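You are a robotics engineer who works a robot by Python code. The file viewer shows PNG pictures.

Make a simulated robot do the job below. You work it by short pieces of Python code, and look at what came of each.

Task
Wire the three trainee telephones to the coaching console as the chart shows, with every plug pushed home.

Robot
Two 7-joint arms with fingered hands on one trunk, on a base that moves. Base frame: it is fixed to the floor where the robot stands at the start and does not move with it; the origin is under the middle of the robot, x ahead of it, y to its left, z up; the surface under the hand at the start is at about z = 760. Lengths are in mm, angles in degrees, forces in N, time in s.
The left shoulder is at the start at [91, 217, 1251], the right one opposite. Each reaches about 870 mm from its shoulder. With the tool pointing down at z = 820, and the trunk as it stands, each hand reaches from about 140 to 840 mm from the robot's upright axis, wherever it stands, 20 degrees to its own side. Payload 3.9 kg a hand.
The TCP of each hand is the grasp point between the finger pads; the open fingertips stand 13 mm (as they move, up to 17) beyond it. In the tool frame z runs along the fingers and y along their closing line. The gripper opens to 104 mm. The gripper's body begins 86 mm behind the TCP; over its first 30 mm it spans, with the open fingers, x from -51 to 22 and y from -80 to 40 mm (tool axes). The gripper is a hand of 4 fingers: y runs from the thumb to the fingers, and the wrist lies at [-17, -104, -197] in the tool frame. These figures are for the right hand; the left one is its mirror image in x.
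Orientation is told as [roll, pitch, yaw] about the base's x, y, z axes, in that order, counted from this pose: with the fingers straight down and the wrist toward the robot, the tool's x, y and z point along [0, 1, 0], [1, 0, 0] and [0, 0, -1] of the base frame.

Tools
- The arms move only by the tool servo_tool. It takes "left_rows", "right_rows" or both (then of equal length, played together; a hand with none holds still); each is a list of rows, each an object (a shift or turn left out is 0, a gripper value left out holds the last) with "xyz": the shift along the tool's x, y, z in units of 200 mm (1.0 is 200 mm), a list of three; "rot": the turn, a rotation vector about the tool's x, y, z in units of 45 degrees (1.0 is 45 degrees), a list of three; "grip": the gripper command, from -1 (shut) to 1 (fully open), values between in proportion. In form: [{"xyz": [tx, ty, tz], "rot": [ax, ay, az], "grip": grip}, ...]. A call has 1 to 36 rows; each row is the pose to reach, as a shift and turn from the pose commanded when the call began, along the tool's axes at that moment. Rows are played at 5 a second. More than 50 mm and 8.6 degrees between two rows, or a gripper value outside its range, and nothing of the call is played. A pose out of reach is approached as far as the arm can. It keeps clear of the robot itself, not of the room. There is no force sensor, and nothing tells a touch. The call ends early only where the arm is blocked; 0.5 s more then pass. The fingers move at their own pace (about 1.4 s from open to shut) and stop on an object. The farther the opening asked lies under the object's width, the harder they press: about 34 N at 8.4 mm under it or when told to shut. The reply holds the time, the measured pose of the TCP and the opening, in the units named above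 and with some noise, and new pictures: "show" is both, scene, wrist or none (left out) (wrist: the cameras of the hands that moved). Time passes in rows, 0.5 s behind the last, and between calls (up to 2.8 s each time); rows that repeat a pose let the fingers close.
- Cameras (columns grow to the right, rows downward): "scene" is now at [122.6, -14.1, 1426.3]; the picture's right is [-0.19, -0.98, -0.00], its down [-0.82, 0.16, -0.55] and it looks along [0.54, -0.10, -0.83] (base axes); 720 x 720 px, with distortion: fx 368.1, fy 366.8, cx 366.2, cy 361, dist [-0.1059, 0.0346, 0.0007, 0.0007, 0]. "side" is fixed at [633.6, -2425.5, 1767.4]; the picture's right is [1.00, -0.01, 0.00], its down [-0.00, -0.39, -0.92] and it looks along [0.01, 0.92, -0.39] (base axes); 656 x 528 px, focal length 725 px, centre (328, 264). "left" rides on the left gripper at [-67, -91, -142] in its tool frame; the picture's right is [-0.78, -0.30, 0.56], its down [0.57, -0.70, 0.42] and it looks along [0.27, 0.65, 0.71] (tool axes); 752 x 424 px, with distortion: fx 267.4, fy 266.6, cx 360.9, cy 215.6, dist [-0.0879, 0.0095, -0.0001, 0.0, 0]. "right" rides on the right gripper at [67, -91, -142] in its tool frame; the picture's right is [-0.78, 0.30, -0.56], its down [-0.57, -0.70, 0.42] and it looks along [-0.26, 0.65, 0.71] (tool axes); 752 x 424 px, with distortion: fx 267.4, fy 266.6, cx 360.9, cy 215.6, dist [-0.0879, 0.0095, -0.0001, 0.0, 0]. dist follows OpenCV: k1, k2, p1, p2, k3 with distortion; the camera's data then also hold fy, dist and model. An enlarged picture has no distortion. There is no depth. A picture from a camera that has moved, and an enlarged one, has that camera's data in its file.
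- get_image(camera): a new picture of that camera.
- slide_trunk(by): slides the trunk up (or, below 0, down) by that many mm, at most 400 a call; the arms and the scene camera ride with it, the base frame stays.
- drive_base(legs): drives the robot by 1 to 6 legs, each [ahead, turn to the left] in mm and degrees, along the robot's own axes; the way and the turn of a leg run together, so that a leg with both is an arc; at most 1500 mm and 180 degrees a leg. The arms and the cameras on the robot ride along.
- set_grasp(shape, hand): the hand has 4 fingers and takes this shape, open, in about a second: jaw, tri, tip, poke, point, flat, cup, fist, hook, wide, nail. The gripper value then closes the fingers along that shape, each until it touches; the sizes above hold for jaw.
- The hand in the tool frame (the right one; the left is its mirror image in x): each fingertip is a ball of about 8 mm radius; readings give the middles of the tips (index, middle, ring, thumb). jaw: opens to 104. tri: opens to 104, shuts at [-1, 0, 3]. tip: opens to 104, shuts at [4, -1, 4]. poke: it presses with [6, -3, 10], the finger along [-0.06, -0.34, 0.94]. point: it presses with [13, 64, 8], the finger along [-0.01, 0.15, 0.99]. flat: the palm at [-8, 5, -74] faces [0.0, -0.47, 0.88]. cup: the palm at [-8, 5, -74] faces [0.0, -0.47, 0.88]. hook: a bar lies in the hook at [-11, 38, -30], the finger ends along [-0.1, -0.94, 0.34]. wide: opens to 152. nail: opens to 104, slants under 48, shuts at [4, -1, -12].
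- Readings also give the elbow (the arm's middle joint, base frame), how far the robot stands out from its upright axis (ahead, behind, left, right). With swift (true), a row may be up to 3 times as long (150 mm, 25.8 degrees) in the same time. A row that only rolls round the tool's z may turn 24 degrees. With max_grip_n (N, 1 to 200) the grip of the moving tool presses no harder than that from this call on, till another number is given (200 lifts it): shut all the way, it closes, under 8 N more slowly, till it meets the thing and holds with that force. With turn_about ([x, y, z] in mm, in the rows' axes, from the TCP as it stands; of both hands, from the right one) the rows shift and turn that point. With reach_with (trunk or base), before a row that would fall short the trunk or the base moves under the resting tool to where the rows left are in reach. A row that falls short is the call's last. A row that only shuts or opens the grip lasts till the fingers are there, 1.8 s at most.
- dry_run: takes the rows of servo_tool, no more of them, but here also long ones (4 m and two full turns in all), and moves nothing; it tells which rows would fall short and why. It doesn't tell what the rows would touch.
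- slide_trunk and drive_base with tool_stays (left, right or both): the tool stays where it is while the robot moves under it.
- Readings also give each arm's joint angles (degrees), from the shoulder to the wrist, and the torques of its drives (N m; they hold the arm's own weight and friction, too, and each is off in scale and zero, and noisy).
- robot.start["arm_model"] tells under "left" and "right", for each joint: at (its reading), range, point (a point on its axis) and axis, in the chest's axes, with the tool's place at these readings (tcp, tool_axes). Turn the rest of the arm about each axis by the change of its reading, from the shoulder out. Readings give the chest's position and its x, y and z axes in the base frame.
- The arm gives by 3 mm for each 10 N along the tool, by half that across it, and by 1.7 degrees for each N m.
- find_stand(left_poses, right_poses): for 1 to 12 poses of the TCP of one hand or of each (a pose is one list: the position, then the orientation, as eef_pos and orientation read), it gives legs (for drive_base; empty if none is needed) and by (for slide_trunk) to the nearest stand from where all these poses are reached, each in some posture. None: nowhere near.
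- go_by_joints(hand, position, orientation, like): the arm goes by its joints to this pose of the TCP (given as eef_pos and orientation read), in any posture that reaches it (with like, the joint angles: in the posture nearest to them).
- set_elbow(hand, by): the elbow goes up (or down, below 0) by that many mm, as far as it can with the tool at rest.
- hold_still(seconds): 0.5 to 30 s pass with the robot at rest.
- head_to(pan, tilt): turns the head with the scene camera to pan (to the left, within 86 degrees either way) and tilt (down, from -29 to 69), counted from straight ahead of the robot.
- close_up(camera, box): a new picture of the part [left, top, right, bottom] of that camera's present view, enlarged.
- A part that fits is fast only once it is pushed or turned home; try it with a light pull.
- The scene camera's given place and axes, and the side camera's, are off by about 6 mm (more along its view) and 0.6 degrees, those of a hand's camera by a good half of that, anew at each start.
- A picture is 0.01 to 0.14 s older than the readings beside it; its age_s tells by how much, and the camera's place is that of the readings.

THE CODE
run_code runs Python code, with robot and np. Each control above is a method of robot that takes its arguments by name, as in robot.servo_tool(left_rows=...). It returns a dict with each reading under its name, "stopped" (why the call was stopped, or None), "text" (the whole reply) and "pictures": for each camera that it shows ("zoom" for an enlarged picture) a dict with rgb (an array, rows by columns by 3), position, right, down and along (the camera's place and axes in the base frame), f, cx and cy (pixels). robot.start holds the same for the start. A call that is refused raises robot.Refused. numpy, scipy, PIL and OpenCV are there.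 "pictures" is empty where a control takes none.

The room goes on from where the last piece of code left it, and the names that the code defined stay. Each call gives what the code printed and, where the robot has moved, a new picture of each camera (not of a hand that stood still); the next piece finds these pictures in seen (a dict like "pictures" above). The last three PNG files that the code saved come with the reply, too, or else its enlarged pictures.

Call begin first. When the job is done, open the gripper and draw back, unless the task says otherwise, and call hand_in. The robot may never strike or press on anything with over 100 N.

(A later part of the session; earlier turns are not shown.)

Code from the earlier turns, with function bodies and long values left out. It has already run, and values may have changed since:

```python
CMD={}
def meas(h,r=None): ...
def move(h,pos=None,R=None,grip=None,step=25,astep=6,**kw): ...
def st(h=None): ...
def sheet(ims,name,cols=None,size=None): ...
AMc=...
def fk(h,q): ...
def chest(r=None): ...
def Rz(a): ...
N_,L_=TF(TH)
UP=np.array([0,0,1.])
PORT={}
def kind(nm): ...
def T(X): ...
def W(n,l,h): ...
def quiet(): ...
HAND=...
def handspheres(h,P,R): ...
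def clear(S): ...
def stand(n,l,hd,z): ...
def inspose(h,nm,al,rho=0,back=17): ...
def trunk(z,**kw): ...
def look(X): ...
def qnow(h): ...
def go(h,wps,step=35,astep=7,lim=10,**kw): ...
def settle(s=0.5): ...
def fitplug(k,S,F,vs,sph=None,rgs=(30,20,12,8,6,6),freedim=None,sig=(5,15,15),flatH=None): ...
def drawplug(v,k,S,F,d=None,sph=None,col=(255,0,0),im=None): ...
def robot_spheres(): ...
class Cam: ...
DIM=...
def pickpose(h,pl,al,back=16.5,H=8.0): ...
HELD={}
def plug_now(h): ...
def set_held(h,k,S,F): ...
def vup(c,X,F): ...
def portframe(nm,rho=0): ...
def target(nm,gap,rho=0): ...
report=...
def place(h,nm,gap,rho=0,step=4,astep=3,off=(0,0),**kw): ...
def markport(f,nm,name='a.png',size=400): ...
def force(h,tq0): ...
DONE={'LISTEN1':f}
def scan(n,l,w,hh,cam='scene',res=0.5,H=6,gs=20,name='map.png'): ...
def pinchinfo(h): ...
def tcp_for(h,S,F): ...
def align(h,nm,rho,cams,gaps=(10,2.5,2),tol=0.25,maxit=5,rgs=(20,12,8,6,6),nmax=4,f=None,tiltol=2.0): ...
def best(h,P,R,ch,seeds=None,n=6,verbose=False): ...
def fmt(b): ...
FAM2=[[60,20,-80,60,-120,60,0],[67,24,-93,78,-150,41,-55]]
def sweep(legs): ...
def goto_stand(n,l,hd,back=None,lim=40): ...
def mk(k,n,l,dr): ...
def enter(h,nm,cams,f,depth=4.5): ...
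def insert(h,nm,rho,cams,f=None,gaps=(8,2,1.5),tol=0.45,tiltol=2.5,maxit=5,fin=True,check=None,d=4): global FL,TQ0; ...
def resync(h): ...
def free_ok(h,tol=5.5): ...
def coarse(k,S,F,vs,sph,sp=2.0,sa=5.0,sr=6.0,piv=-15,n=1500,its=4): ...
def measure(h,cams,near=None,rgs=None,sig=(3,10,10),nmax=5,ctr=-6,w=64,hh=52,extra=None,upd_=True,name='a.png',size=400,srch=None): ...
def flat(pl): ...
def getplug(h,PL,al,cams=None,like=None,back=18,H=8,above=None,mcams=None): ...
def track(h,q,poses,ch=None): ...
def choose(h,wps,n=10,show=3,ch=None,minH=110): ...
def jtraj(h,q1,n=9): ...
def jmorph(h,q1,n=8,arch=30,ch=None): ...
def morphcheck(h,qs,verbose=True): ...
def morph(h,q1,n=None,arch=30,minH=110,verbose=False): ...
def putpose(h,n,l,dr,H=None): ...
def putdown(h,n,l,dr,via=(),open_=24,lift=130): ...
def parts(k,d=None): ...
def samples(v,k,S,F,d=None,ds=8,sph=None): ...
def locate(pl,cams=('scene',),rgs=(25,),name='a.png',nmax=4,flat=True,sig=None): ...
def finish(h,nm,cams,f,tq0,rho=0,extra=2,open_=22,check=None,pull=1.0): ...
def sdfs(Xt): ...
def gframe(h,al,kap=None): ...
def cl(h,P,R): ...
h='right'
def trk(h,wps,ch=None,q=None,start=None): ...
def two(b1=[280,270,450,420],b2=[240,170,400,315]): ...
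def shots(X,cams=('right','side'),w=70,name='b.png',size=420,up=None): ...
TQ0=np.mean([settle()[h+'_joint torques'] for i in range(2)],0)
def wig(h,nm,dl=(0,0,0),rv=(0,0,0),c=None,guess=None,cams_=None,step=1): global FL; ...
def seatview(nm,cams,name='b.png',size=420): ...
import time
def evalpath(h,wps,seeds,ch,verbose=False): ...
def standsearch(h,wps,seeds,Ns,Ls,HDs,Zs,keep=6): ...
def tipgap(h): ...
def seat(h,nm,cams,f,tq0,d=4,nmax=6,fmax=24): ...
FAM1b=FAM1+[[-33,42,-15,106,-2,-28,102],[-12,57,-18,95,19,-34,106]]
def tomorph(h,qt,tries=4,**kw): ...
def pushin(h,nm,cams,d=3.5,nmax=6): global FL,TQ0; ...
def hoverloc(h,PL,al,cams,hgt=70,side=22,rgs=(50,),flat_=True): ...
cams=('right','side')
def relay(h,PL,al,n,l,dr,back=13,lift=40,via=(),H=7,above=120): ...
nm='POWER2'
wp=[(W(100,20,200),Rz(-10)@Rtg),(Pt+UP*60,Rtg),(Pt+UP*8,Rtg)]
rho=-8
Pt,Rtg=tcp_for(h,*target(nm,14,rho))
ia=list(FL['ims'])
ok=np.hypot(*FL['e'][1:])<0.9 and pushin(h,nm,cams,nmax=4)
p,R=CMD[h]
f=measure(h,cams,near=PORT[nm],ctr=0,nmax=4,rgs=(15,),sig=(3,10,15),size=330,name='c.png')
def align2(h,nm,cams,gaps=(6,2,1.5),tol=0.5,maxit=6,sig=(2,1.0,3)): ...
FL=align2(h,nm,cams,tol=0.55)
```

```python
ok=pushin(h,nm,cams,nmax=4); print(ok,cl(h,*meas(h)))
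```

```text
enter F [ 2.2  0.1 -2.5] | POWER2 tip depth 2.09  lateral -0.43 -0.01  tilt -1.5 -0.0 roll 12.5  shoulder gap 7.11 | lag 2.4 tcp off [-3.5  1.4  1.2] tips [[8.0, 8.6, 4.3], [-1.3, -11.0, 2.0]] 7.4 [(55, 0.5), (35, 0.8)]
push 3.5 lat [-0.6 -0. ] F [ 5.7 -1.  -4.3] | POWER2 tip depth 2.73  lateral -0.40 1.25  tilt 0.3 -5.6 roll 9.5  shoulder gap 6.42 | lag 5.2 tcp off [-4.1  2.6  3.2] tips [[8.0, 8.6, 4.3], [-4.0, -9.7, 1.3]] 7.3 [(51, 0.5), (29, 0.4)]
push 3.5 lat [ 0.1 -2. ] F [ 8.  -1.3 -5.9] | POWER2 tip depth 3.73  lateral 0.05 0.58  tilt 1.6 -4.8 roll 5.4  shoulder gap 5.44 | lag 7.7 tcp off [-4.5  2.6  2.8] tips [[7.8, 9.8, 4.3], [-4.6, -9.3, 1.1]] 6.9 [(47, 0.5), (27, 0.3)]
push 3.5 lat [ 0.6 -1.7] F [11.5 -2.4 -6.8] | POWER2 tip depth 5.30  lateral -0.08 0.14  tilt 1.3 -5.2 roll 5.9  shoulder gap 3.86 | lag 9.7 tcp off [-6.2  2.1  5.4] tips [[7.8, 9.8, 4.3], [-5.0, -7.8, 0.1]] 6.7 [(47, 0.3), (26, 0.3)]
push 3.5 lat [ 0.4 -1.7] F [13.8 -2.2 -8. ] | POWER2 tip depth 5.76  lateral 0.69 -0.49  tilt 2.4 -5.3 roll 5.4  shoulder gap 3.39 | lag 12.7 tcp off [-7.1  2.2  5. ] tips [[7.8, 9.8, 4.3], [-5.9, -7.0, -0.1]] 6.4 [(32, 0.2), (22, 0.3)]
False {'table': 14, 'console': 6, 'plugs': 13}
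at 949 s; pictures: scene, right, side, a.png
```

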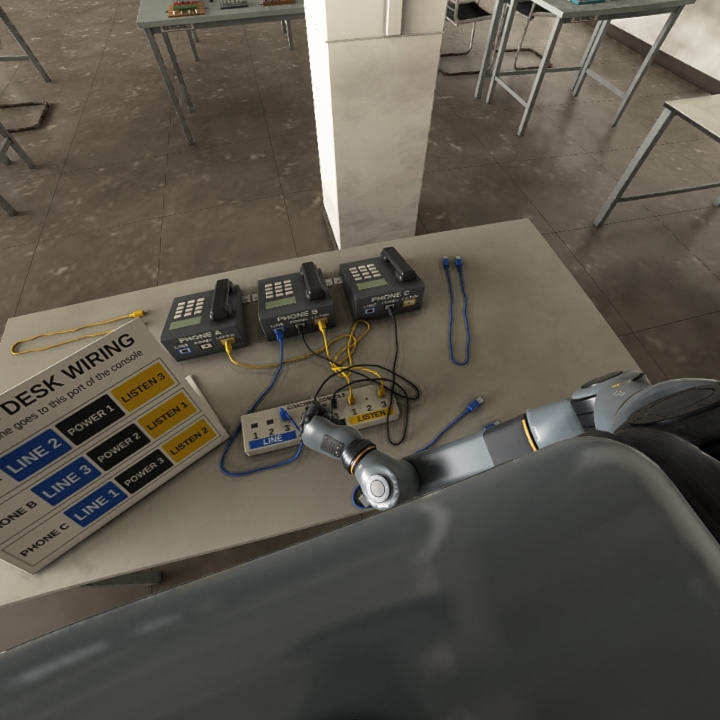

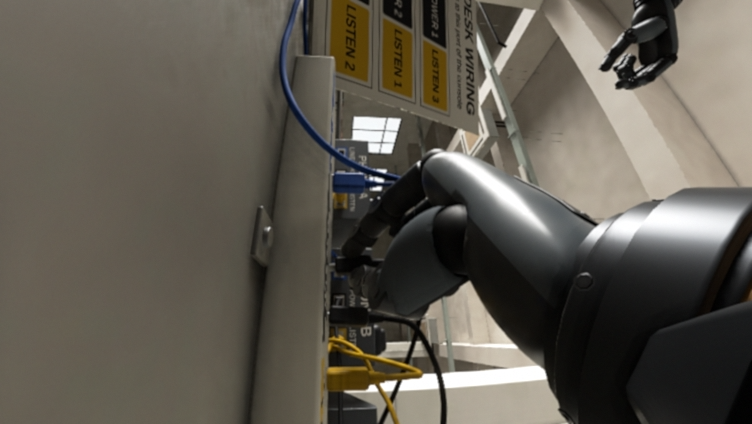

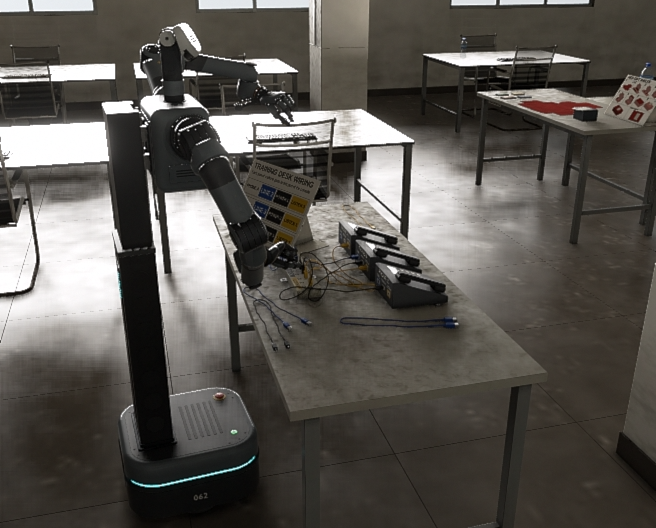

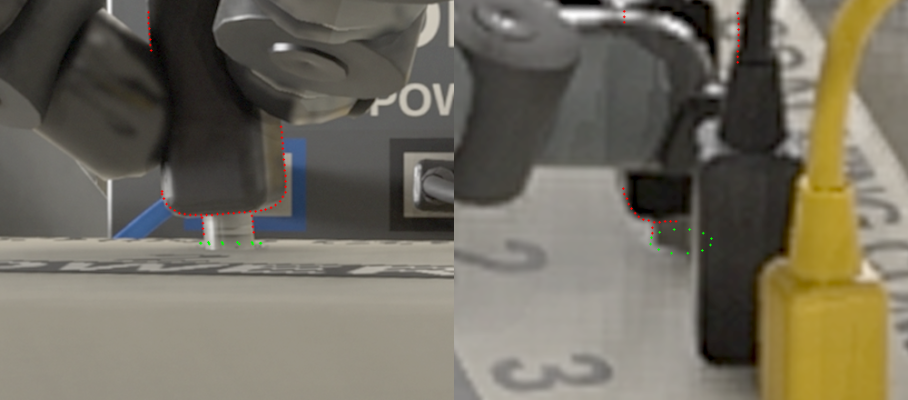

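```python
wig(h,nm,(0,-2.5,-2),(0,2,0))
if FL['gap']>0.6: wig(h,nm,(0,-1.5,-2),(0,1,0))
```

```text
F [10.7 -1.8 -9.1] | POWER2 tip depth 9.44  lateral 0.00 0.56  tilt -0.3 -2.0 roll 5.8  shoulder gap -0.25 | lag 10.9 tcp off [-6.3  3.1  6.7] tips [[7.8, 10.9, 4.6], [-5.1, -7.6, -0.2]] 6.2 [(26, 0.2), (21, 0.3)] {'table': 17, 'console': 4, 'plugs': 13}
at 951 s; pictures: scene, right, side, a.png
```

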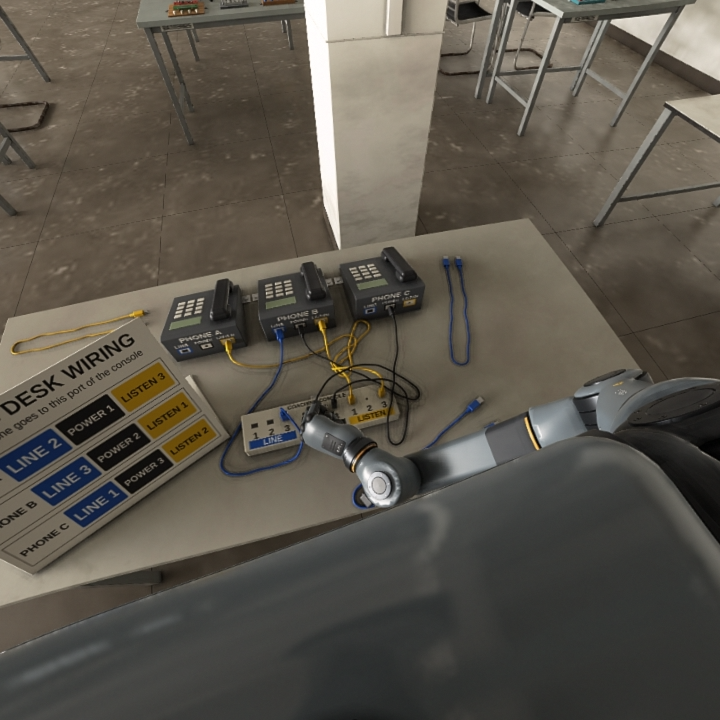

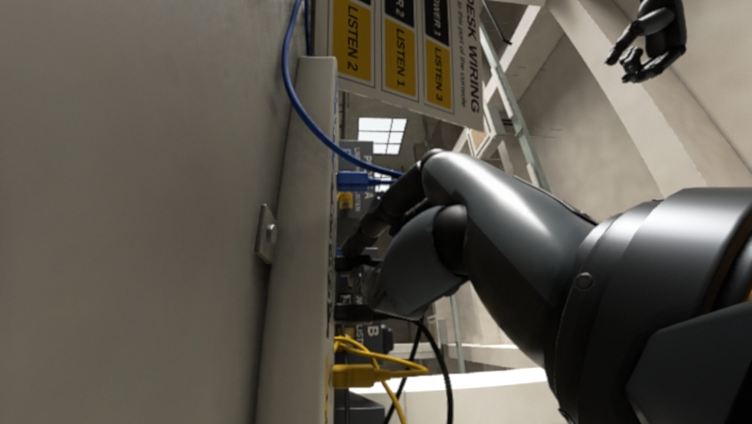

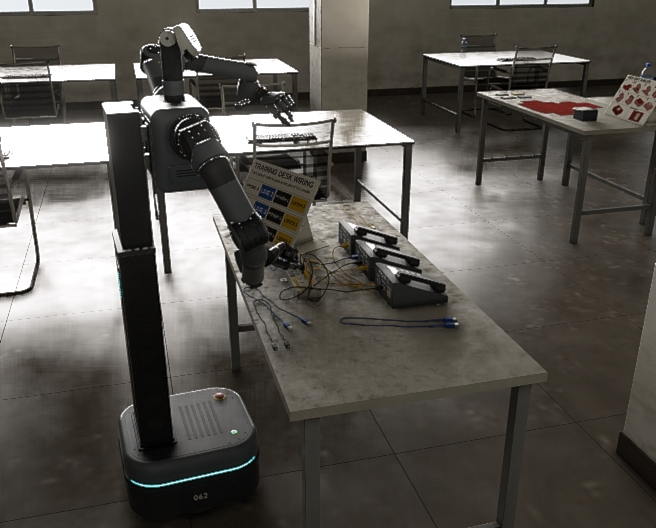

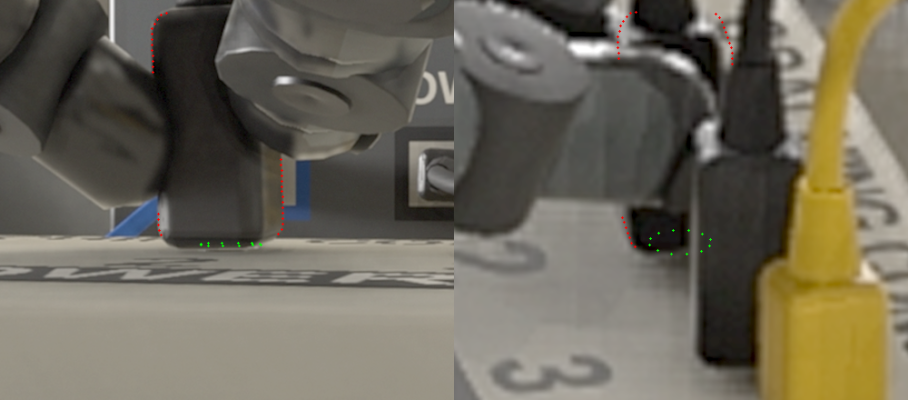

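```python
def unload(h,nm,gain=0.9):
    F0=portframe(nm); off=F0.T@(np.mean([meas(h)[0]],0)-CMD[h][0]); p,R=CMD[h]; move(h,p+F0[:,1:]@off[1:]*gain,R,step=1.5); settle(); print('unloaded',(F0.T@force(h,TQ0)).round(1))
unload(h,nm)
g=finish(h,nm,cams,FL,TQ0,rho,extra=1,open_=18)
p,R=CMD[h]; go(h,[(p+UP*110,R),(W(60,20,330),Rz(-30)@R)]); settle()
p,R=CMD[h]; r=go(h,[(W(230,-400,400),Rz(-60)@R)]); settle(); st(h)
look(W(20,-100,30)); two([230,270,490,500],[240,200,420,360]); sheet(g['ims'],'c.png',size=300)
```

```text
unloaded [ 9.8  2.4 -3.7]
pressed 12.2 N, pulled -4.6 N
POWER2 tip depth 9.12  lateral -0.34 0.04  tilt -1.0 0.8 roll 8.1  shoulder gap 0.08
[(92, 0.5), (88, 0.4)]
right [889.3, -472.1, 1158.1] [-56.9, -17.7, -2.7] gap 19.3 q [33.4, 41.1, -25.9, 88.8, -26.4, -97.1, 24.5] elb [514.9, -528.3, 1134.2]
t 968.5 base [148.7, -252.7, 19.8] chest [149.1, -252.3, 1299.9] head [-20.6, 59.1]
at 970 s; pictures: scene, right, side, a.png, b.png, c.png
```

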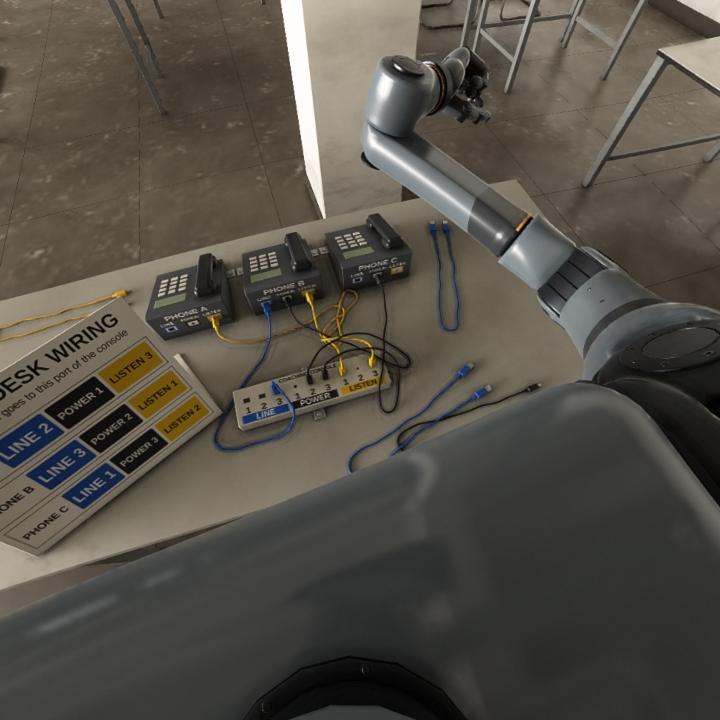

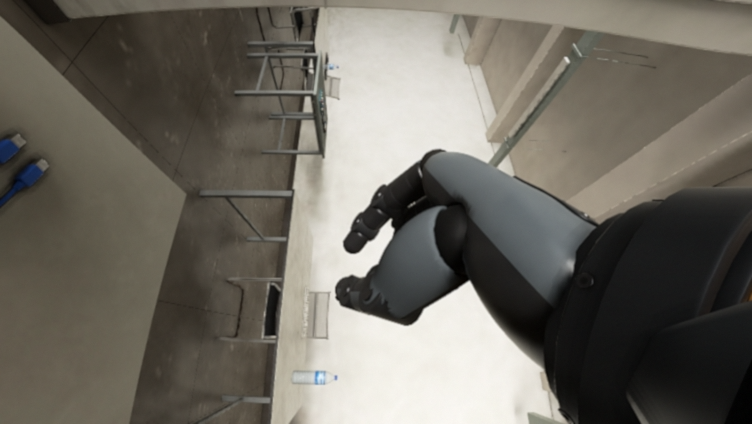

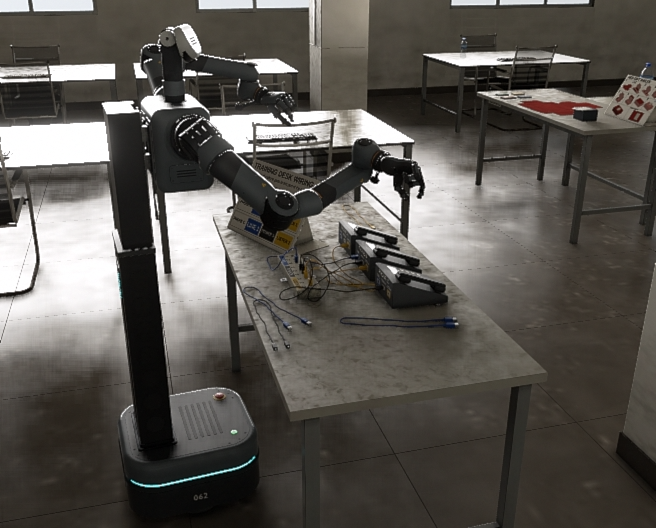

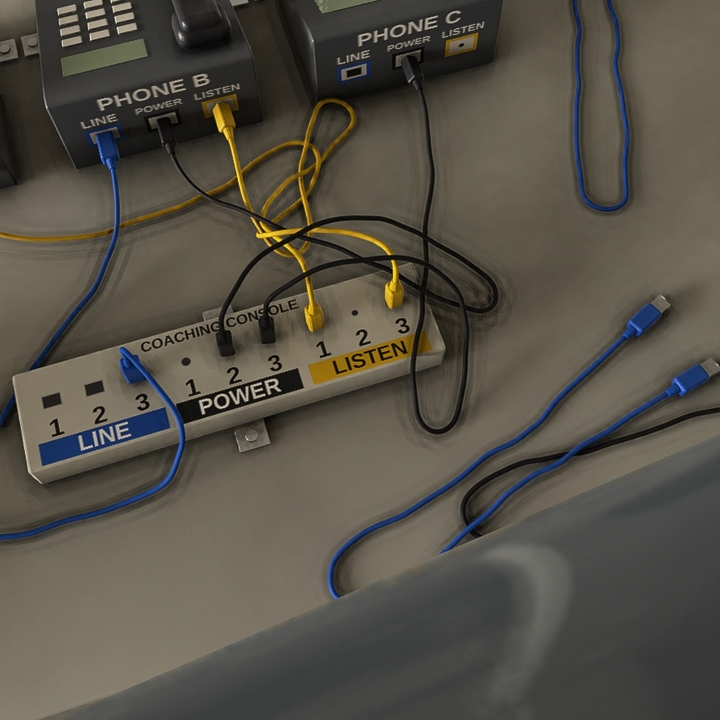

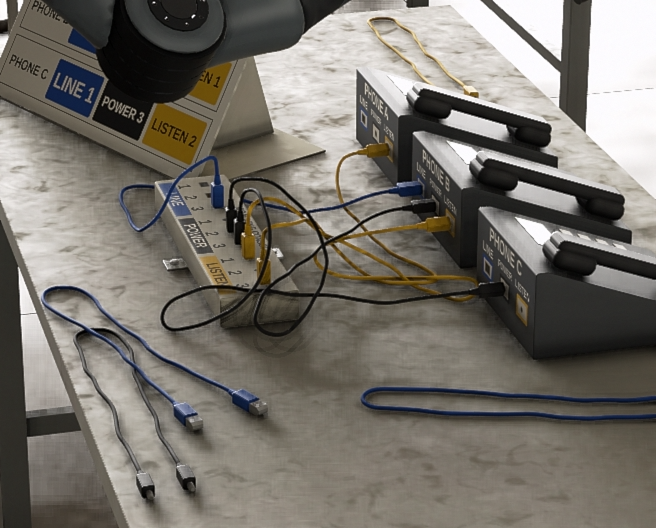

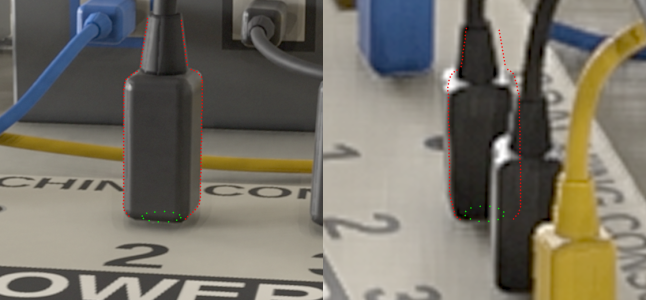

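```python
print(sorted(DONE))
def mincl(h,P,R):
    v=clear(handspheres(h,P,R))[2]; k=min(v,key=v.get); return '%3.0f%s'%(v[k],k[:2].ljust(2))
for nm in ('APOWER','ALINE'):
  for hh in ('right','left'):
    print(nm,hh)
    for al in (50,60,70,80):
        print('  ',al,' '.join('%d:%s'%(rho,mincl(hh,*inspose(hh,nm,al,rho*(1 if hh=='right' else -1),18))) for rho in (-20,-10,0,10,20,30,40,50,60,75,90)))
quiet()
```

```text
['ALISTEN', 'BLINE', 'BLISTEN', 'BPOWER', 'CPOWER', 'LINE3', 'LISTEN1', 'LISTEN3', 'POWER2', 'POWER3']
APOWER right
   50 -20:-48ch -10:-25ch 0:-29ch 10:-40ch 20:-39ch 30:-23ch 40: -2pl 50:  2pl 60:  7pl 75:  1ta 90: -7ta
   60 -20:-39ch -10:-15ch 0:-14ch 10:-34ch 20:-42ch 30: -9ch 40: -8pl 50: -4pl 60:  1pl 75:  2ta 90: -7ta
   70 -20:-24ch -10: -5ch 0:  5ch 10:-15ch 20:-27ch 30: -4pl 40:-10pl 50: -7pl 60: -2pl 75:  3ta 90: -7ta
   80 -20:  3ch -10:  5A  0:  5A  10:  4pl 20: -1pl 30: -8pl 40: -8pl 50: -7pl 60: -6pl 75:  4ta 90: -7ta
APOWER left
   50 -20:  3pl -10:  8pl 0: 13pl 10: 17A  20:  8ch 30:-14ch 40:-39ch 50:-39ch 60:-39ch 75:-26ch 90:-61ch
   60 -20:  3pl -10:  9pl 0: 13pl 10: 14A  20: 13ch 30:-12ch 40:-43ch 50:-34ch 60:-14ch 75:-33ch 90:-56ch
   70 -20:  4pl -10:  9pl 0: 11A  10: 11A  20: 11A  30: -5ch 40:-27ch 50: -9ch 60:  2ch 75:-24ch 90:-30ch
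   80 -20:  4pl -10:  5A  0:  5A  10:  6A  20:  6A  30:  6A  40:  2ch 50:  6A  60:  5A  75:  2ch 90: -7ta
ALINE right
   50 -20:-67ch -10:-51ch 0:-36ch 10:-29ch 20:-40ch 30:-41ch 40:-41ch 50:-21ch 60: -1ch 75:  1ta 90: -7ta
   60 -20:-47ch -10:-37ch 0:-23ch 10:-15ch 20:-33ch 30:-39ch 40:-25ch 50:  1ch 60: 11ta 75:  2ta 90: -7ta
   70 -20:-24ch -10:-18ch 0: -8ch 10:  3ch 20:-15ch 30:-30ch 40: -5ch 50: 11A  60:  8pl 75:  1pl 90: -7ta
   80 -20:  2ch -10:  6A  0:  5A  10:  6A  20:  6A  30:  1ch 40:  6A  50:  6A  60:  1pl 75: -7pl 90:-19pl
ALINE left
   50 -20: 17A  -10: 17A  0:  2ch 10:-15ch 20:-36ch 30:-40ch 40:-42ch 50:-39ch 60:-32ch 75:-56ch 90:-72ch
   60 -20: 14A  -10: 14A  0: 13ch 10: -5ch 20:-29ch 30:-39ch 40:-33ch 50:-16ch 60:-28ch 75:-46ch 90:-56ch
   70 -20: 11A  -10: 11A  0: 11A  10:  9ch 20:-16ch 30:-25ch 40: -9ch 50: -5ch 60:-16ch 75:-24ch 90:-30ch
   80 -20:  5A  -10:  5A  0:  5A  10:  6A  20:  6A  30:  5ch 40:  3ch 50: -3ch 60: -5ch 75: -5ch 90: -7ta
at 970 s; pictures: n.png
```

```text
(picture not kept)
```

```python
for nm in ('POWER1','LISTEN2','LINE2'):
  for hh in ('right','left'):
    print(nm,hh)
    for al in (45,55):
        print('  ',al,' '.join('%d:%s'%(rho,mincl(hh,*inspose(hh,nm,al,rho*(1 if hh=='right' else -1),18))) for rho in (-40,-30,-20,-10,0,10,20,30)))
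im=scan(-110,-260,560,260,cam='side',res=0.5,gs=20)
```

```text
POWER1 right
   45 -40: -4pl -30: -6pl -20: -7pl -10: -5pl 0: -4pl 10: -3pl 20: -7pl 30:-10pl
   55 -40: -7pl -30:-10pl -20: -7pl -10: -6pl 0: -4pl 10: -2pl 20: -6pl 30:-11pl
POWER1 left
   45 -40: -3pl -30: -7pl -20:-10pl -10: -8pl 0: -5pl 10: -2pl 20: -6pl 30: -7pl
   55 -40: -4pl -30:-10pl -20: -8pl -10: -8pl 0: -5pl 10: -1pl 20: -6pl 30: -9pl
LISTEN2 right
   45 -40: -3pl -30: -7pl -20:-10pl -10: -8pl 0: -5pl 10: -3pl 20: -7pl 30:-10pl
   55 -40: -4pl -30:-10pl -20: -8pl -10: -8pl 0: -5pl 10: -2pl 20: -6pl 30:-11pl
LISTEN2 left
   45 -40: -3pl -30: -7pl -20:-10pl -10: -8pl 0: -5pl 10: -3pl 20: -7pl 30:-10pl
   55 -40: -4pl -30:-10pl -20: -8pl -10: -8pl 0: -5pl 10: -2pl 20: -6pl 30:-11pl
LINE2 right
   45 -40: 17co -30: 14pl -20: 10pl -10:  6pl 0:  1pl 10: -3pl 20: -7pl 30:-10pl
   55 -40: 14co -30: 14co -20: 11pl -10:  7pl 0:  3pl 10: -2pl 20: -6pl 30:-11pl
LINE2 left
   45 -40: -3pl -30: -7pl -20:-10pl -10: -8pl 0: -5pl 10: -2pl 20:  2pl 30:  7pl
   55 -40: -4pl -30:-10pl -20: -8pl -10: -8pl 0: -5pl 10: -0pl 20:  4pl 30:  8pl
at 970 s; pictures: map.png
```

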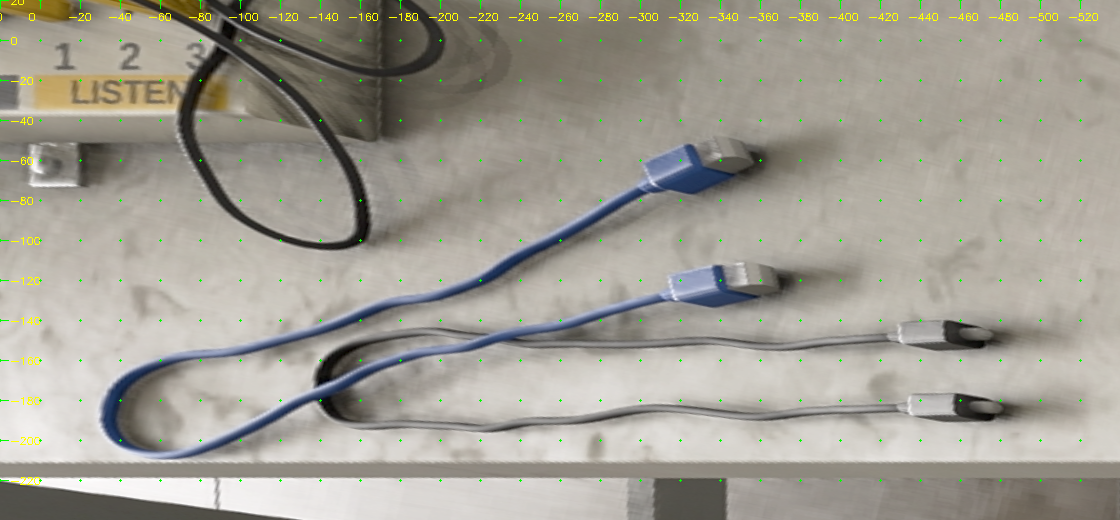

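```python
np.set_printoptions(linewidth=200,suppress=True)
print(len(HAND)); print(HAND[HAND[:,2]>-75].round(0).tolist())
for nm in ('POWER1','LISTEN2'):
  for back in (18,21,24):
    for al in (45,55):
        print(nm,back,al,' '.join('%d:%s'%(rho,mincl('right',*inspose('right',nm,al,rho,back))) for rho in (-10,-5,0,5,10,15)))
P,R=inspose('right','POWER1',55,5,18); S=handspheres('right',P,R); d=sdfs(T(S[:,:3]))['plugs']-S[:,3]
for i in np.argsort(d)[:6]: print(d[i].round(1),HAND[i].round(),(T(S[i,:3])-T(PORT['POWER1'])).round())
quiet()
```

```text
80
[[10.0, 26.0, -9.0, 8.0], [11.0, 28.0, -17.0, 8.0], [11.0, 31.0, -25.0, 8.0], [12.0, 34.0, -33.0, 8.0], [12.0, 34.0, -33.0, 8.0], [12.0, 33.0, -42.0, 9.0], [12.0, 33.0, -51.0, 9.0], [13.0, 32.0, -59.0, 9.0], [13.0, 32.0, -68.0, 10.0], [1.0, -25.0, -16.0, 10.0], [2.0, -28.0, -24.0, 11.0], [2.0, -30.0, -32.0, 12.0], [2.0, -32.0, -41.0, 12.0], [3.0, -35.0, -49.0, 13.0], [3.0, -35.0, -49.0, 13.0], [4.0, -33.0, -58.0, 13.0], [6.0, -31.0, -67.0, 14.0], [-11.0, 30.0, -68.0, 9.0], [-11.0, 29.0, -59.0, 9.0], [-11.0, 29.0, -49.0, 9.0], [-11.0, 28.0, -40.0, 9.0], [-11.0, 28.0, -30.0, 9.0], [-11.0, 28.0, -30.0, 9.0], [-11.0, 19.0, -30.0, 9.0], [-11.0, 10.0, -30.0, 9.0], [-11.0, 1.0, -30.0, 9.0], [-11.0, 1.0, -30.0, 9.0], [-11.0, -1.0, -38.0, 8.0], [-11.0, -3.0, -46.0, 8.0], [-36.0, 25.0, -69.0, 10.0], [-35.0, 24.0, -61.0, 10.0], [-35.0, 24.0, -52.0, 10.0], [-34.0, 23.0, -44.0, 10.0], [-34.0, 23.0, -35.0, 10.0], [-34.0, 23.0, -35.0, 10.0], [-33.0, 14.0, -35.0, 10.0], [-32.0, 5.0, -36.0, 9.0], [-31.0, -4.0, -36.0, 9.0], [-31.0, -4.0, -36.0, 9.0], [-30.0, -6.0, -44.0, 8.0], [-30.0, -7.0, -53.0, 8.0]]
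POWER1 18 45 -10: -5pl -5: -4pl 0: -4pl 5: -2pl 10: -3pl 15: -5pl
POWER1 18 55 -10: -6pl -5: -5pl 0: -4pl 5: -1pl 10: -2pl 15: -4pl
POWER1 21 45 -10: -4pl -5: -2pl 0: -2pl 5: -0pl 10: -1pl 15: -3pl
POWER1 21 55 -10: -3pl -5: -3pl 0: -2pl 5: -0pl 10: -1pl 15: -4pl
POWER1 24 45 -10: -3pl -5: -2pl 0: -0pl 5:  2pl 10: -0pl 15: -3pl
POWER1 24 55 -10: -2pl -5: -1pl 0:  0pl 5:  2pl 10: -0pl 15: -2pl
LISTEN2 18 45 -10: -8pl -5: -7pl 0: -5pl 5: -4pl 10: -3pl 15: -5pl
LISTEN2 18 55 -10: -8pl -5: -7pl 0: -5pl 5: -3pl 10: -2pl 15: -4pl
LISTEN2 21 45 -10: -8pl -5: -7pl 0: -4pl 5: -2pl 10: -1pl 15: -3pl
LISTEN2 21 55 -10: -8pl -5: -5pl 0: -3pl 5: -1pl 10: -1pl 15: -4pl
LISTEN2 24 45 -10: -8pl -5: -7pl 0: -4pl 5: -2pl 10: -0pl 15: -3pl
LISTEN2 24 55 -10: -8pl -5: -5pl 0: -3pl 5: -0pl 10: -0pl 15: -2pl
-1.4 [10. 26. -9.  8.] [-11.  27.  27.]
0.6 [  1. -25. -16.  10.] [-17. -25.  25.]
5.2 [ 11.  28. -17.   8.] [-18.  29.  32.]
7.3 [  2. -28. -24.  11.] [-24. -28.  29.]
12.9 [ 11.  31. -25.   8.] [-24.  31.  37.]
14.4 [  2. -30. -32.  12.] [-31. -30.  33.]
at 970 s; pictures: n.png
```

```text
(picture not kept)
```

```python
K3a=mk('POWER',-147,-464,-89); K3b=mk('POWER',-184,-469,-91); B3a=mk('LINE',-63,-335,-62); B3b=mk('LINE',-121,-348,-80)
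h='right'; seedsR=[[22,-7,33,79,-55,-86,135],[-20,60,30,90,-40,-90,130],[-40,80,0,80,0,-90,130],[0,20,40,90,-50,-90,130]]
for PLx in (K3a,B3a):
    Pp,Rp=pickpose(h,PLx,56,18,7); w1=[(Pp+UP*120,Rp),(Pp,Rp),(Pp+UP*120,Rp),(Pp+UP*180+N_*100,Rz(90)@Rp)]
    t0=time.time(); res=standsearch(h,w1,seedsR,(-430,),(0,150,300),(-30,-10,10,30),(1280,),4); print(time.time()-t0)
quiet()
```

```text
(-430, 150, 30, 1280) sc 22 ([28.0, 12.0, 110.0, 90.0, -69.0, -84.0, 134.0], [12.0, 3.0, 100.0, 117.0, -6.0, -78.0, 46.0]) m 22 clr 89 body 51
(-430, 150, 10, 1280) sc 8 ([42.0, -4.0, 96.0, 90.0, -79.0, -82.0, 141.0], [30.0, -8.0, 84.0, 118.0, -22.0, -73.0, 42.0]) m 8 clr 96 body 38
(-430, 300, 10, 1280) sc 8 ([32.0, 25.0, 92.0, 57.0, -72.0, -82.0, 144.0], [26.0, 20.0, 87.0, 88.0, -14.0, -70.0, 40.0]) m 8 clr 97 body 124
(-430, 300, 30, 1280) sc 2 ([4.0, 35.0, 97.0, 54.0, -48.0, -87.0, 145.0], [-9.0, 25.0, 95.0, 85.0, 9.0, -70.0, 53.0]) m 2 clr 98 body 147
8.870738506317139
(-430, 300, 30, 1280) sc 13 ([19.0, 7.0, 96.0, 92.0, -55.0, -78.0, 119.0], [-4.0, 15.0, 89.0, 102.0, 20.0, -79.0, 35.0]) m 26 clr 26 body 65
(-430, 300, -10, 1280) sc 13 ([23.0, -6.0, 38.0, 80.0, -57.0, -91.0, 139.0], [13.0, 11.0, 33.0, 98.0, 6.0, -74.0, 52.0]) m 16 clr 25 body 16
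(-430, 300, 10, 1280) sc 12 ([28.0, -5.0, 76.0, 90.0, -64.0, -79.0, 126.0], [12.0, 9.0, 68.0, 104.0, 7.0, -79.0, 35.0]) m 15 clr 25 body 26
(-430, 300, -30, 1280) sc 6 ([34.0, -11.0, 21.0, 60.0, -57.0, -91.0, 148.0], [29.0, 1.0, 17.0, 81.0, -2.0, -69.0, 52.0]) m 6 clr 29 body 22
10.473013877868652
at 970 s; pictures: n.png
```

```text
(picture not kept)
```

```python
print(qnow('left').round(), AMc['left']['rng'].tolist())
hl='left'; 
# mirrored seeds: find the sign pattern by comparing forward kinematics
qr=np.array([60,20,-80,60,-120,60,0.]); pr,Qr,_,_=fk('right',qr)
import itertools
bestm=min(((np.linalg.norm(fk('left',qr*np.array(s))[0]-pr*[1,-1,1]),s) for s in itertools.product((1,-1),repeat=7))); print(bestm)
SG=np.array(bestm[1]); FAM2L=[np.array(q)*SG for q in FAM2]; FAM1L=[np.array(q)*SG for q in FAM1b]
for nm,al,rho in (('APOWER',58,0),('ALINE',62,0)):
    Pi,Ri=inspose(hl,nm,al,rho)
    w1=[(Pi-N_*60-L_*80+UP*120,Ri),(Pi-N_*25+UP*20,Ri),(Pi-N_*25,Ri),(Pi+N_*8,Ri)]
    print(nm); res=standsearch(hl,w1,FAM2L,(-430,-390),(-300,-150,0,150),(-15,0,15,30),(1240,),8)
quiet()
```

```text
[  46.  123.  -49.  116. -164.  -43. -107.] [[-66.0, 170.0], [-23.0, 147.0], [-147.0, 147.0], [2.0, 144.0], [-164.0, 164.0], [-115.0, 115.0], [-172.0, 172.0]]
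(np.float64(0.19506216557840325), (1, 1, 1, 1, 1, 1, -1))
APOWER
(-390, -300, -15, 1240) sc 31 ([43.0, 112.0, -76.0, 113.0, -126.0, 63.0, -11.0], [38.0, 89.0, -81.0, 77.0, -128.0, 47.0, -18.0]) m 31 clr 64 body 289
(-430, -300, -15, 1240) sc 30 ([55.0, 106.0, -86.0, 105.0, -125.0, 64.0, -15.0], [48.0, 83.0, -91.0, 66.0, -121.0, 45.0, -23.0]) m 38 clr 61 body 286
(-430, -150, -15, 1240) sc 30 ([72.0, 89.0, -95.0, 112.0, -124.0, 82.0, 1.0], [61.0, 75.0, -99.0, 81.0, -127.0, 61.0, -5.0]) m 32 clr 60 body 257
(-430, -150, 15, 1240) sc 30 ([93.0, 40.0, -106.0, 84.0, -115.0, 77.0, -6.0], [76.0, 27.0, -107.0, 46.0, -117.0, 59.0, -22.0]) m 31 clr 60 body 200
(-390, -150, 15, 1240) sc 30 ([93.0, 45.0, -108.0, 94.0, -116.0, 78.0, -1.0], [78.0, 34.0, -109.0, 61.0, -120.0, 61.0, -13.0]) m 36 clr 60 body 212
(-390, -300, 0, 1240) sc 30 ([70.0, 89.0, -93.0, 105.0, -128.0, 71.0, -15.0], [60.0, 69.0, -95.0, 67.0, -127.0, 51.0, -24.0]) m 34 clr 60 body 266
(-430, -150, 0, 1240) sc 30 ([86.0, 64.0, -104.0, 99.0, -120.0, 80.0, -1.0], [72.0, 52.0, -105.0, 67.0, -122.0, 62.0, -11.0]) m 35 clr 60 body 241
(-390, -150, 0, 1240) sc 29 ([85.0, 68.0, -105.0, 108.0, -122.0, 83.0, 4.0], [72.0, 58.0, -107.0, 78.0, -126.0, 64.0, -5.0]) m 32 clr 58 body 245
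ALINE
(-390, -150, -15, 1240) sc 8 ([63.0, 100.0, -89.0, 117.0, -124.0, 79.0, -5.0], [54.0, 84.0, -94.0, 85.0, -126.0, 59.0, -11.0]) m 27 clr 16 body 247
(-430, -150, -15, 1240) sc 7 ([67.0, 95.0, -91.0, 109.0, -122.0, 78.0, -9.0], [57.0, 79.0, -95.0, 75.0, -122.0, 58.0, -17.0]) m 35 clr 15 body 278
(-430, -150, 0, 1240) sc 6 ([82.0, 71.0, -101.0, 97.0, -119.0, 79.0, -11.0], [69.0, 56.0, -101.0, 62.0, -119.0, 60.0, -23.0]) m 36 clr 12 body 246
(-390, -150, 0, 1240) sc 6 ([81.0, 76.0, -101.0, 106.0, -121.0, 81.0, -7.0], [68.0, 62.0, -102.0, 73.0, -123.0, 62.0, -16.0]) m 34 clr 12 body 255
(-390, -150, 15, 1240) sc 6 ([90.0, 51.0, -105.0, 92.0, -116.0, 78.0, -11.0], [75.0, 38.0, -105.0, 56.0, -118.0, 60.0, -25.0]) m 37 clr 12 body 217
(-390, 0, -15, 1240) sc 5 ([84.0, 74.0, -105.0, 113.0, -114.0, 89.0, 13.0], [71.0, 67.0, -109.0, 88.0, -121.0, 70.0, 5.0]) m 26 clr 10 body 221
(-390, 150, -15, 1240) sc 5 ([95.0, 44.0, -111.0, 96.0, -98.0, 89.0, 22.0], [82.0, 43.0, -117.0, 78.0, -106.0, 74.0, 13.0]) m 26 clr 9 body 219
(-390, 0, 30, 1240) sc 4 ([101.0, 8.0, -106.0, 68.0, -103.0, 80.0, -9.0], [81.0, -6.0, -111.0, 27.0, -108.0, 65.0, -29.0]) m 12 clr 9 body 146
at 970 s; pictures: n.png
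```

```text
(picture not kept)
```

```python
seedsL=FAM2L+[np.array(q) for q in ([90,60,-105,120,-120,60,30],[60,100,-80,120,-120,20,80],[100,30,-110,110,-110,60,40])]
for s in ((-430,-300,-15,1240),(-430,-300,-30,1240),(-560,-400,-15,1240)):
    print(s); ch=stand(*s)
    for n,l in ((-180,-470),(-100,-420),(0,-420),(100,-420),(200,-420),(330,-440)):
        row=[]
        for dr in (-110,-90,-60,-30):
            Pp,Rp=pickpose(hl,mk('POWER',n,l,dr),58,18,7)
            o=evalpath(hl,[(Pp+UP*100,Rp),(Pp,Rp)],seedsL,ch); row.append('%d:%.0f%s'%(dr,o[0],'' if o[1] is None else '(q6 %.0f)'%o[1][5]))
        print('  ',(n,l),row)
quiet()
```

```text
(-430, -300, -15, 1240)
   (-180, -470) ['-110:7(q6 65)', '-90:-9(q6 73)', '-60:-24(q6 82)', '-30:-23(q6 89)']
   (-100, -420) ['-110:-76(q6 60)', '-90:13(q6 67)', '-60:8(q6 76)', '-30:13(q6 84)']
   (0, -420) ['-110:3(q6 48)', '-90:3(q6 62)', '-60:26(q6 76)', '-30:26(q6 83)']
   (100, -420) ['-110:22(q6 35)', '-90:9(q6 50)', '-60:26(q6 68)', '-30:31(q6 81)']
   (200, -420) ['-110:15(q6 25)', '-90:24(q6 38)', '-60:29(q6 60)', '-30:36(q6 77)']
   (330, -440) ['-110:-109(q6 34)', '-90:-69(q6 29)', '-60:-1(q6 49)', '-30:-130(q6 67)']
(-430, -300, -30, 1240)
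   (-180, -470) ['-110:5(q6 70)', '-90:-10(q6 75)', '-60:-15(q6 81)', '-30:2(q6 87)']
   (-100, -420) ['-110:-99', '-90:8(q6 74)', '-60:7(q6 77)', '-30:22(q6 84)']
   (0, -420) ['-110:-38(q6 49)', '-90:-34(q6 68)', '-60:21(q6 78)', '-30:26(q6 86)']
   (100, -420) ['-110:12(q6 36)', '-90:1(q6 54)', '-60:20(q6 74)', '-30:31(q6 84)']
   (200, -420) ['-110:23(q6 19)', '-90:14(q6 43)', '-60:22(q6 65)', '-30:36(q6 79)']
   (330, -440) ['-110:-4(q6 31)', '-90:8(q6 30)', '-60:36(q6 52)', '-30:16(q6 71)']
(-560, -400, -15, 1240)
   (-180, -470) ['-110:-35(q6 51)', '-90:-26(q6 67)', '-60:20(q6 79)', '-30:23(q6 83)']
   (-100, -420) ['-110:12(q6 34)', '-90:-47(q6 55)', '-60:13(q6 74)', '-30:26(q6 83)']
   (0, -420) ['-110:40(q6 22)', '-90:9(q6 44)', '-60:14(q6 66)', '-30:33(q6 80)']
   (100, -420) ['-110:16(q6 26)', '-90:32(q6 33)', '-60:22(q6 55)', '-30:38(q6 74)']
   (200, -420) ['-110:-173(q6 38)', '-90:19(q6 25)', '-60:33(q6 46)', '-30:18(q6 66)']
   (330, -440) ['-110:-99', '-90:-99', '-60:-99', '-30:-99']
at 970 s; pictures: n.png
```

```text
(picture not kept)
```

```python
h='right'; c,C=chest()
seedsV=[[33,76,-51,74,61,-21,0],[15,43,1,76,31,-39,-27],[-20,60,-10,110,40,-30,0],[-30,50,0,110,20,-30,30],[0,80,-40,100,80,-20,-40]]
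for al in (-65,-80):
  for z in (1200,1260):
    ch=(c+UP*(z-c[2]),C)
    for PLx,(n,l,dr) in ((K3a,(150,-520,-12)),(K3b,(135,-570,-18))):
        Pp,Rp=pickpose(h,PLx,al,13,7); Pm,Rm_=pickpose(h,mk('POWER',-60,-590,-50),al,13,7); Pd,Rd=pickpose(h,mk('POWER',n,l,dr),al,13,7)
        w1=[(Pp+UP*130,Rp),(Pp,Rp),(Pp+UP*40,Rp),(Pm+UP*40,Rm_),(Pd+UP*40,Rd),(Pd,Rd)]
        o=evalpath(h,w1,seedsV,ch); print(al,z,'sc %.0f'%o[0],None if o[1] is None else (o[1].round().tolist(),o[2].round().tolist()),'m %.0f clr %.0f body %.0f'%o[3:6])
quiet()
```

```text
-65 1200 sc -99 None m 0 clr 0 body 0
-65 1200 sc -99 None m 0 clr 0 body 0
-65 1260 sc 3 ([-60.0, 13.0, 7.0, 141.0, -16.0, -46.0, 21.0], [20.0, 67.0, -66.0, 43.0, 3.0, 46.0, 29.0]) m 3 clr 97 body 7
-65 1260 sc -13 ([-64.0, 3.0, 9.0, 143.0, -14.0, -42.0, 12.0], [20.0, 66.0, -71.0, 36.0, 11.0, 49.0, 28.0]) m 1 clr 97 body -37
-80 1200 sc -99 None m 0 clr 0 body 0
-80 1200 sc -99 None m 0 clr 0 body 0
-80 1260 sc -99 None m 0 clr 0 body 0
-80 1260 sc -99 None m 0 clr 0 body 0
at 970 s; pictures: n.png
```

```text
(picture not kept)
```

```python
for al in (-75,-90,-105):
  for z in (1280,1340,1400):
    ch=(c+UP*(z-c[2]),C)
    PLx=K3b; Pp,Rp=pickpose(h,PLx,al,13,7); Pm,Rm_=pickpose(h,mk('POWER',-60,-590,-50),al,13,7)
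    o=evalpath(h,[(Pp+UP*100,Rp),(Pp,Rp),(Pp+UP*40,Rp),(Pm+UP*40,Rm_)],seedsV+[[-50,40,0,125,10,-40,20]],ch); print(al,z,'pick sc %.0f'%o[0],None if o[1] is None else (o[1].round().tolist(),o[2].round().tolist()),'m %.0f clr %.0f body %.0f'%o[3:6],end=' || ')
    if o[1] is not None:
      for z2 in (z,1220):
        ch2=(c+UP*(z2-c[2]),C); Pd,Rd=pickpose(h,mk('POWER',110,-560,-18),al,13,7)
        o2=evalpath(h,[(Pm+UP*40,Rm_),(Pd+UP*40,Rd),(Pd,Rd)],[o[2]],ch2); print(z2,'place %.0f'%o2[0],end=' ')
    print()
quiet()
```

```text
-75 1280 pick sc 3 ([-63.0, 12.0, 11.0, 136.0, -1.0, -38.0, 18.0], [-46.0, 85.0, -14.0, 94.0, 48.0, 13.0, 7.0]) m 3 clr 141 body 22 || 1280 place 15 1220 place 5 
-75 1340 pick sc 8 ([-58.0, 9.0, 8.0, 124.0, -7.0, -32.0, 18.0], [-32.0, 74.0, -27.0, 81.0, 34.0, 15.0, 15.0]) m 8 clr 141 body 8 || 1340 place -57 1220 place 6 
-75 1400 pick sc 10 ([-54.0, 10.0, 6.0, 111.0, -17.0, -24.0, 29.0], [-22.0, 60.0, -28.0, 62.0, 8.0, 21.0, 30.0]) m 12 clr 140 body 11 || 1400 place -102 1220 place 9 
-90 1280 pick sc 7 ([-54.0, 4.0, 26.0, 137.0, 33.0, -54.0, -6.0], [-29.0, 46.0, 26.0, 87.0, 85.0, -57.0, -57.0]) m 7 clr 177 body 11 || 1280 place -29 1220 place 23 
-90 1340 pick sc 14 ([-52.0, 4.0, 22.0, 127.0, 30.0, -46.0, -7.0], [-24.0, 48.0, 17.0, 76.0, 91.0, -50.0, -65.0]) m 14 clr 177 body 19 || 1340 place -68 1220 place 23 
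-90 1400 pick sc 13 ([-53.0, 15.0, 12.0, 115.0, 24.0, -31.0, 5.0], [-15.0, 53.0, 0.0, 59.0, 108.0, -43.0, -79.0]) m 13 clr 174 body 65 || 1400 place -111 1220 place 23 
-105 1280 pick sc 13 ([-44.0, 2.0, 41.0, 131.0, 52.0, -71.0, -13.0], [-12.0, 42.0, 34.0, 71.0, 76.0, -82.0, -57.0]) m 13 clr 170 body 16 || 1280 place -79 1220 place -49 
-105 1340 pick sc 20 ([-46.0, 7.0, 33.0, 122.0, 52.0, -59.0, -14.0], [-7.0, 45.0, 25.0, 56.0, 81.0, -74.0, -65.0]) m 20 clr 170 body 40 || 1340 place -113 1220 place -49 
-105 1400 pick sc -3 ([-54.0, 29.0, 14.0, 111.0, 57.0, -32.0, -1.0], [12.0, 49.0, 6.0, 20.0, 95.0, -67.0, -85.0]) m -3 clr 171 body 133 || 1400 place -99 1220 place -99
at 970 s; pictures: n.png
```

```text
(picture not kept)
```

```python
al=-90; trunk(1345)
Pp,Rp=pickpose(h,K3a,al,13,7); Pm,Rm_=pickpose(h,mk('POWER',-40,-570,-50),al,13,7)
o=evalpath(h,[(Pp+UP*130-L_*60,Rp),(Pp+UP*60,Rp),(Pp,Rp),(Pp+UP*40,Rp),(Pm+UP*40,Rm_)],[[-52,4,22,127,30,-46,-7],[-53,15,12,115,24,-31,5],[-45,25,10,120,40,-35,0]],chest()); print(o[0],o[1].round(),o[2].round(),o[3:])
r=tomorph(h,o[1],minH=100)
if r is not None:
    go(h,[(Pp+UP*60,Rp)]); settle(); st(h)
    PL2=locate(K3a,('right','side'),rgs=(50,),flat=True,name='a.png')
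```

```text
2.1691653963670063 [-38.   6.  35. 122.  38. -59. -17.] [-18.  37.  25.  77.  76. -58. -63.] (np.float64(19.084047321830763), np.float64(164.79041721341665), np.float64(-5.661669207265987))
morph 3 env,other,body,H [142. 313.  45. 142.]
right [553.6, -682.6, 901.7] [0.2, 0.0, -2.3] gap 19.3 q [-42.1, 10.5, 32.2, 121.7, 38.9, -55.0, -12.2] elb [130.3, -548.3, 1124.1]
t 975.4 base [148.7, -252.7, 19.8] chest [150.8, -251.1, 1345.7] head [-23.3, 63.4]
right [537.1, -621.0, 832.4] [-0.3, 0.1, -2.1] gap 19.3 q [-46.9, 11.3, 14.9, 117.0, 23.8, -39.2, 0.1] elb [109.9, -545.5, 1133.9]
t 977.1 base [148.7, -252.7, 19.8] chest [150.2, -251.4, 1345.4] head [-23.3, 63.4]
plug at [-147.3 -465.7    5.9] dir -88.0 pitch -0.4 roll 1.5 [(108, 0.9), (73, 0.5)]
at 977 s; pictures: scene, right, left, side, a.png
```

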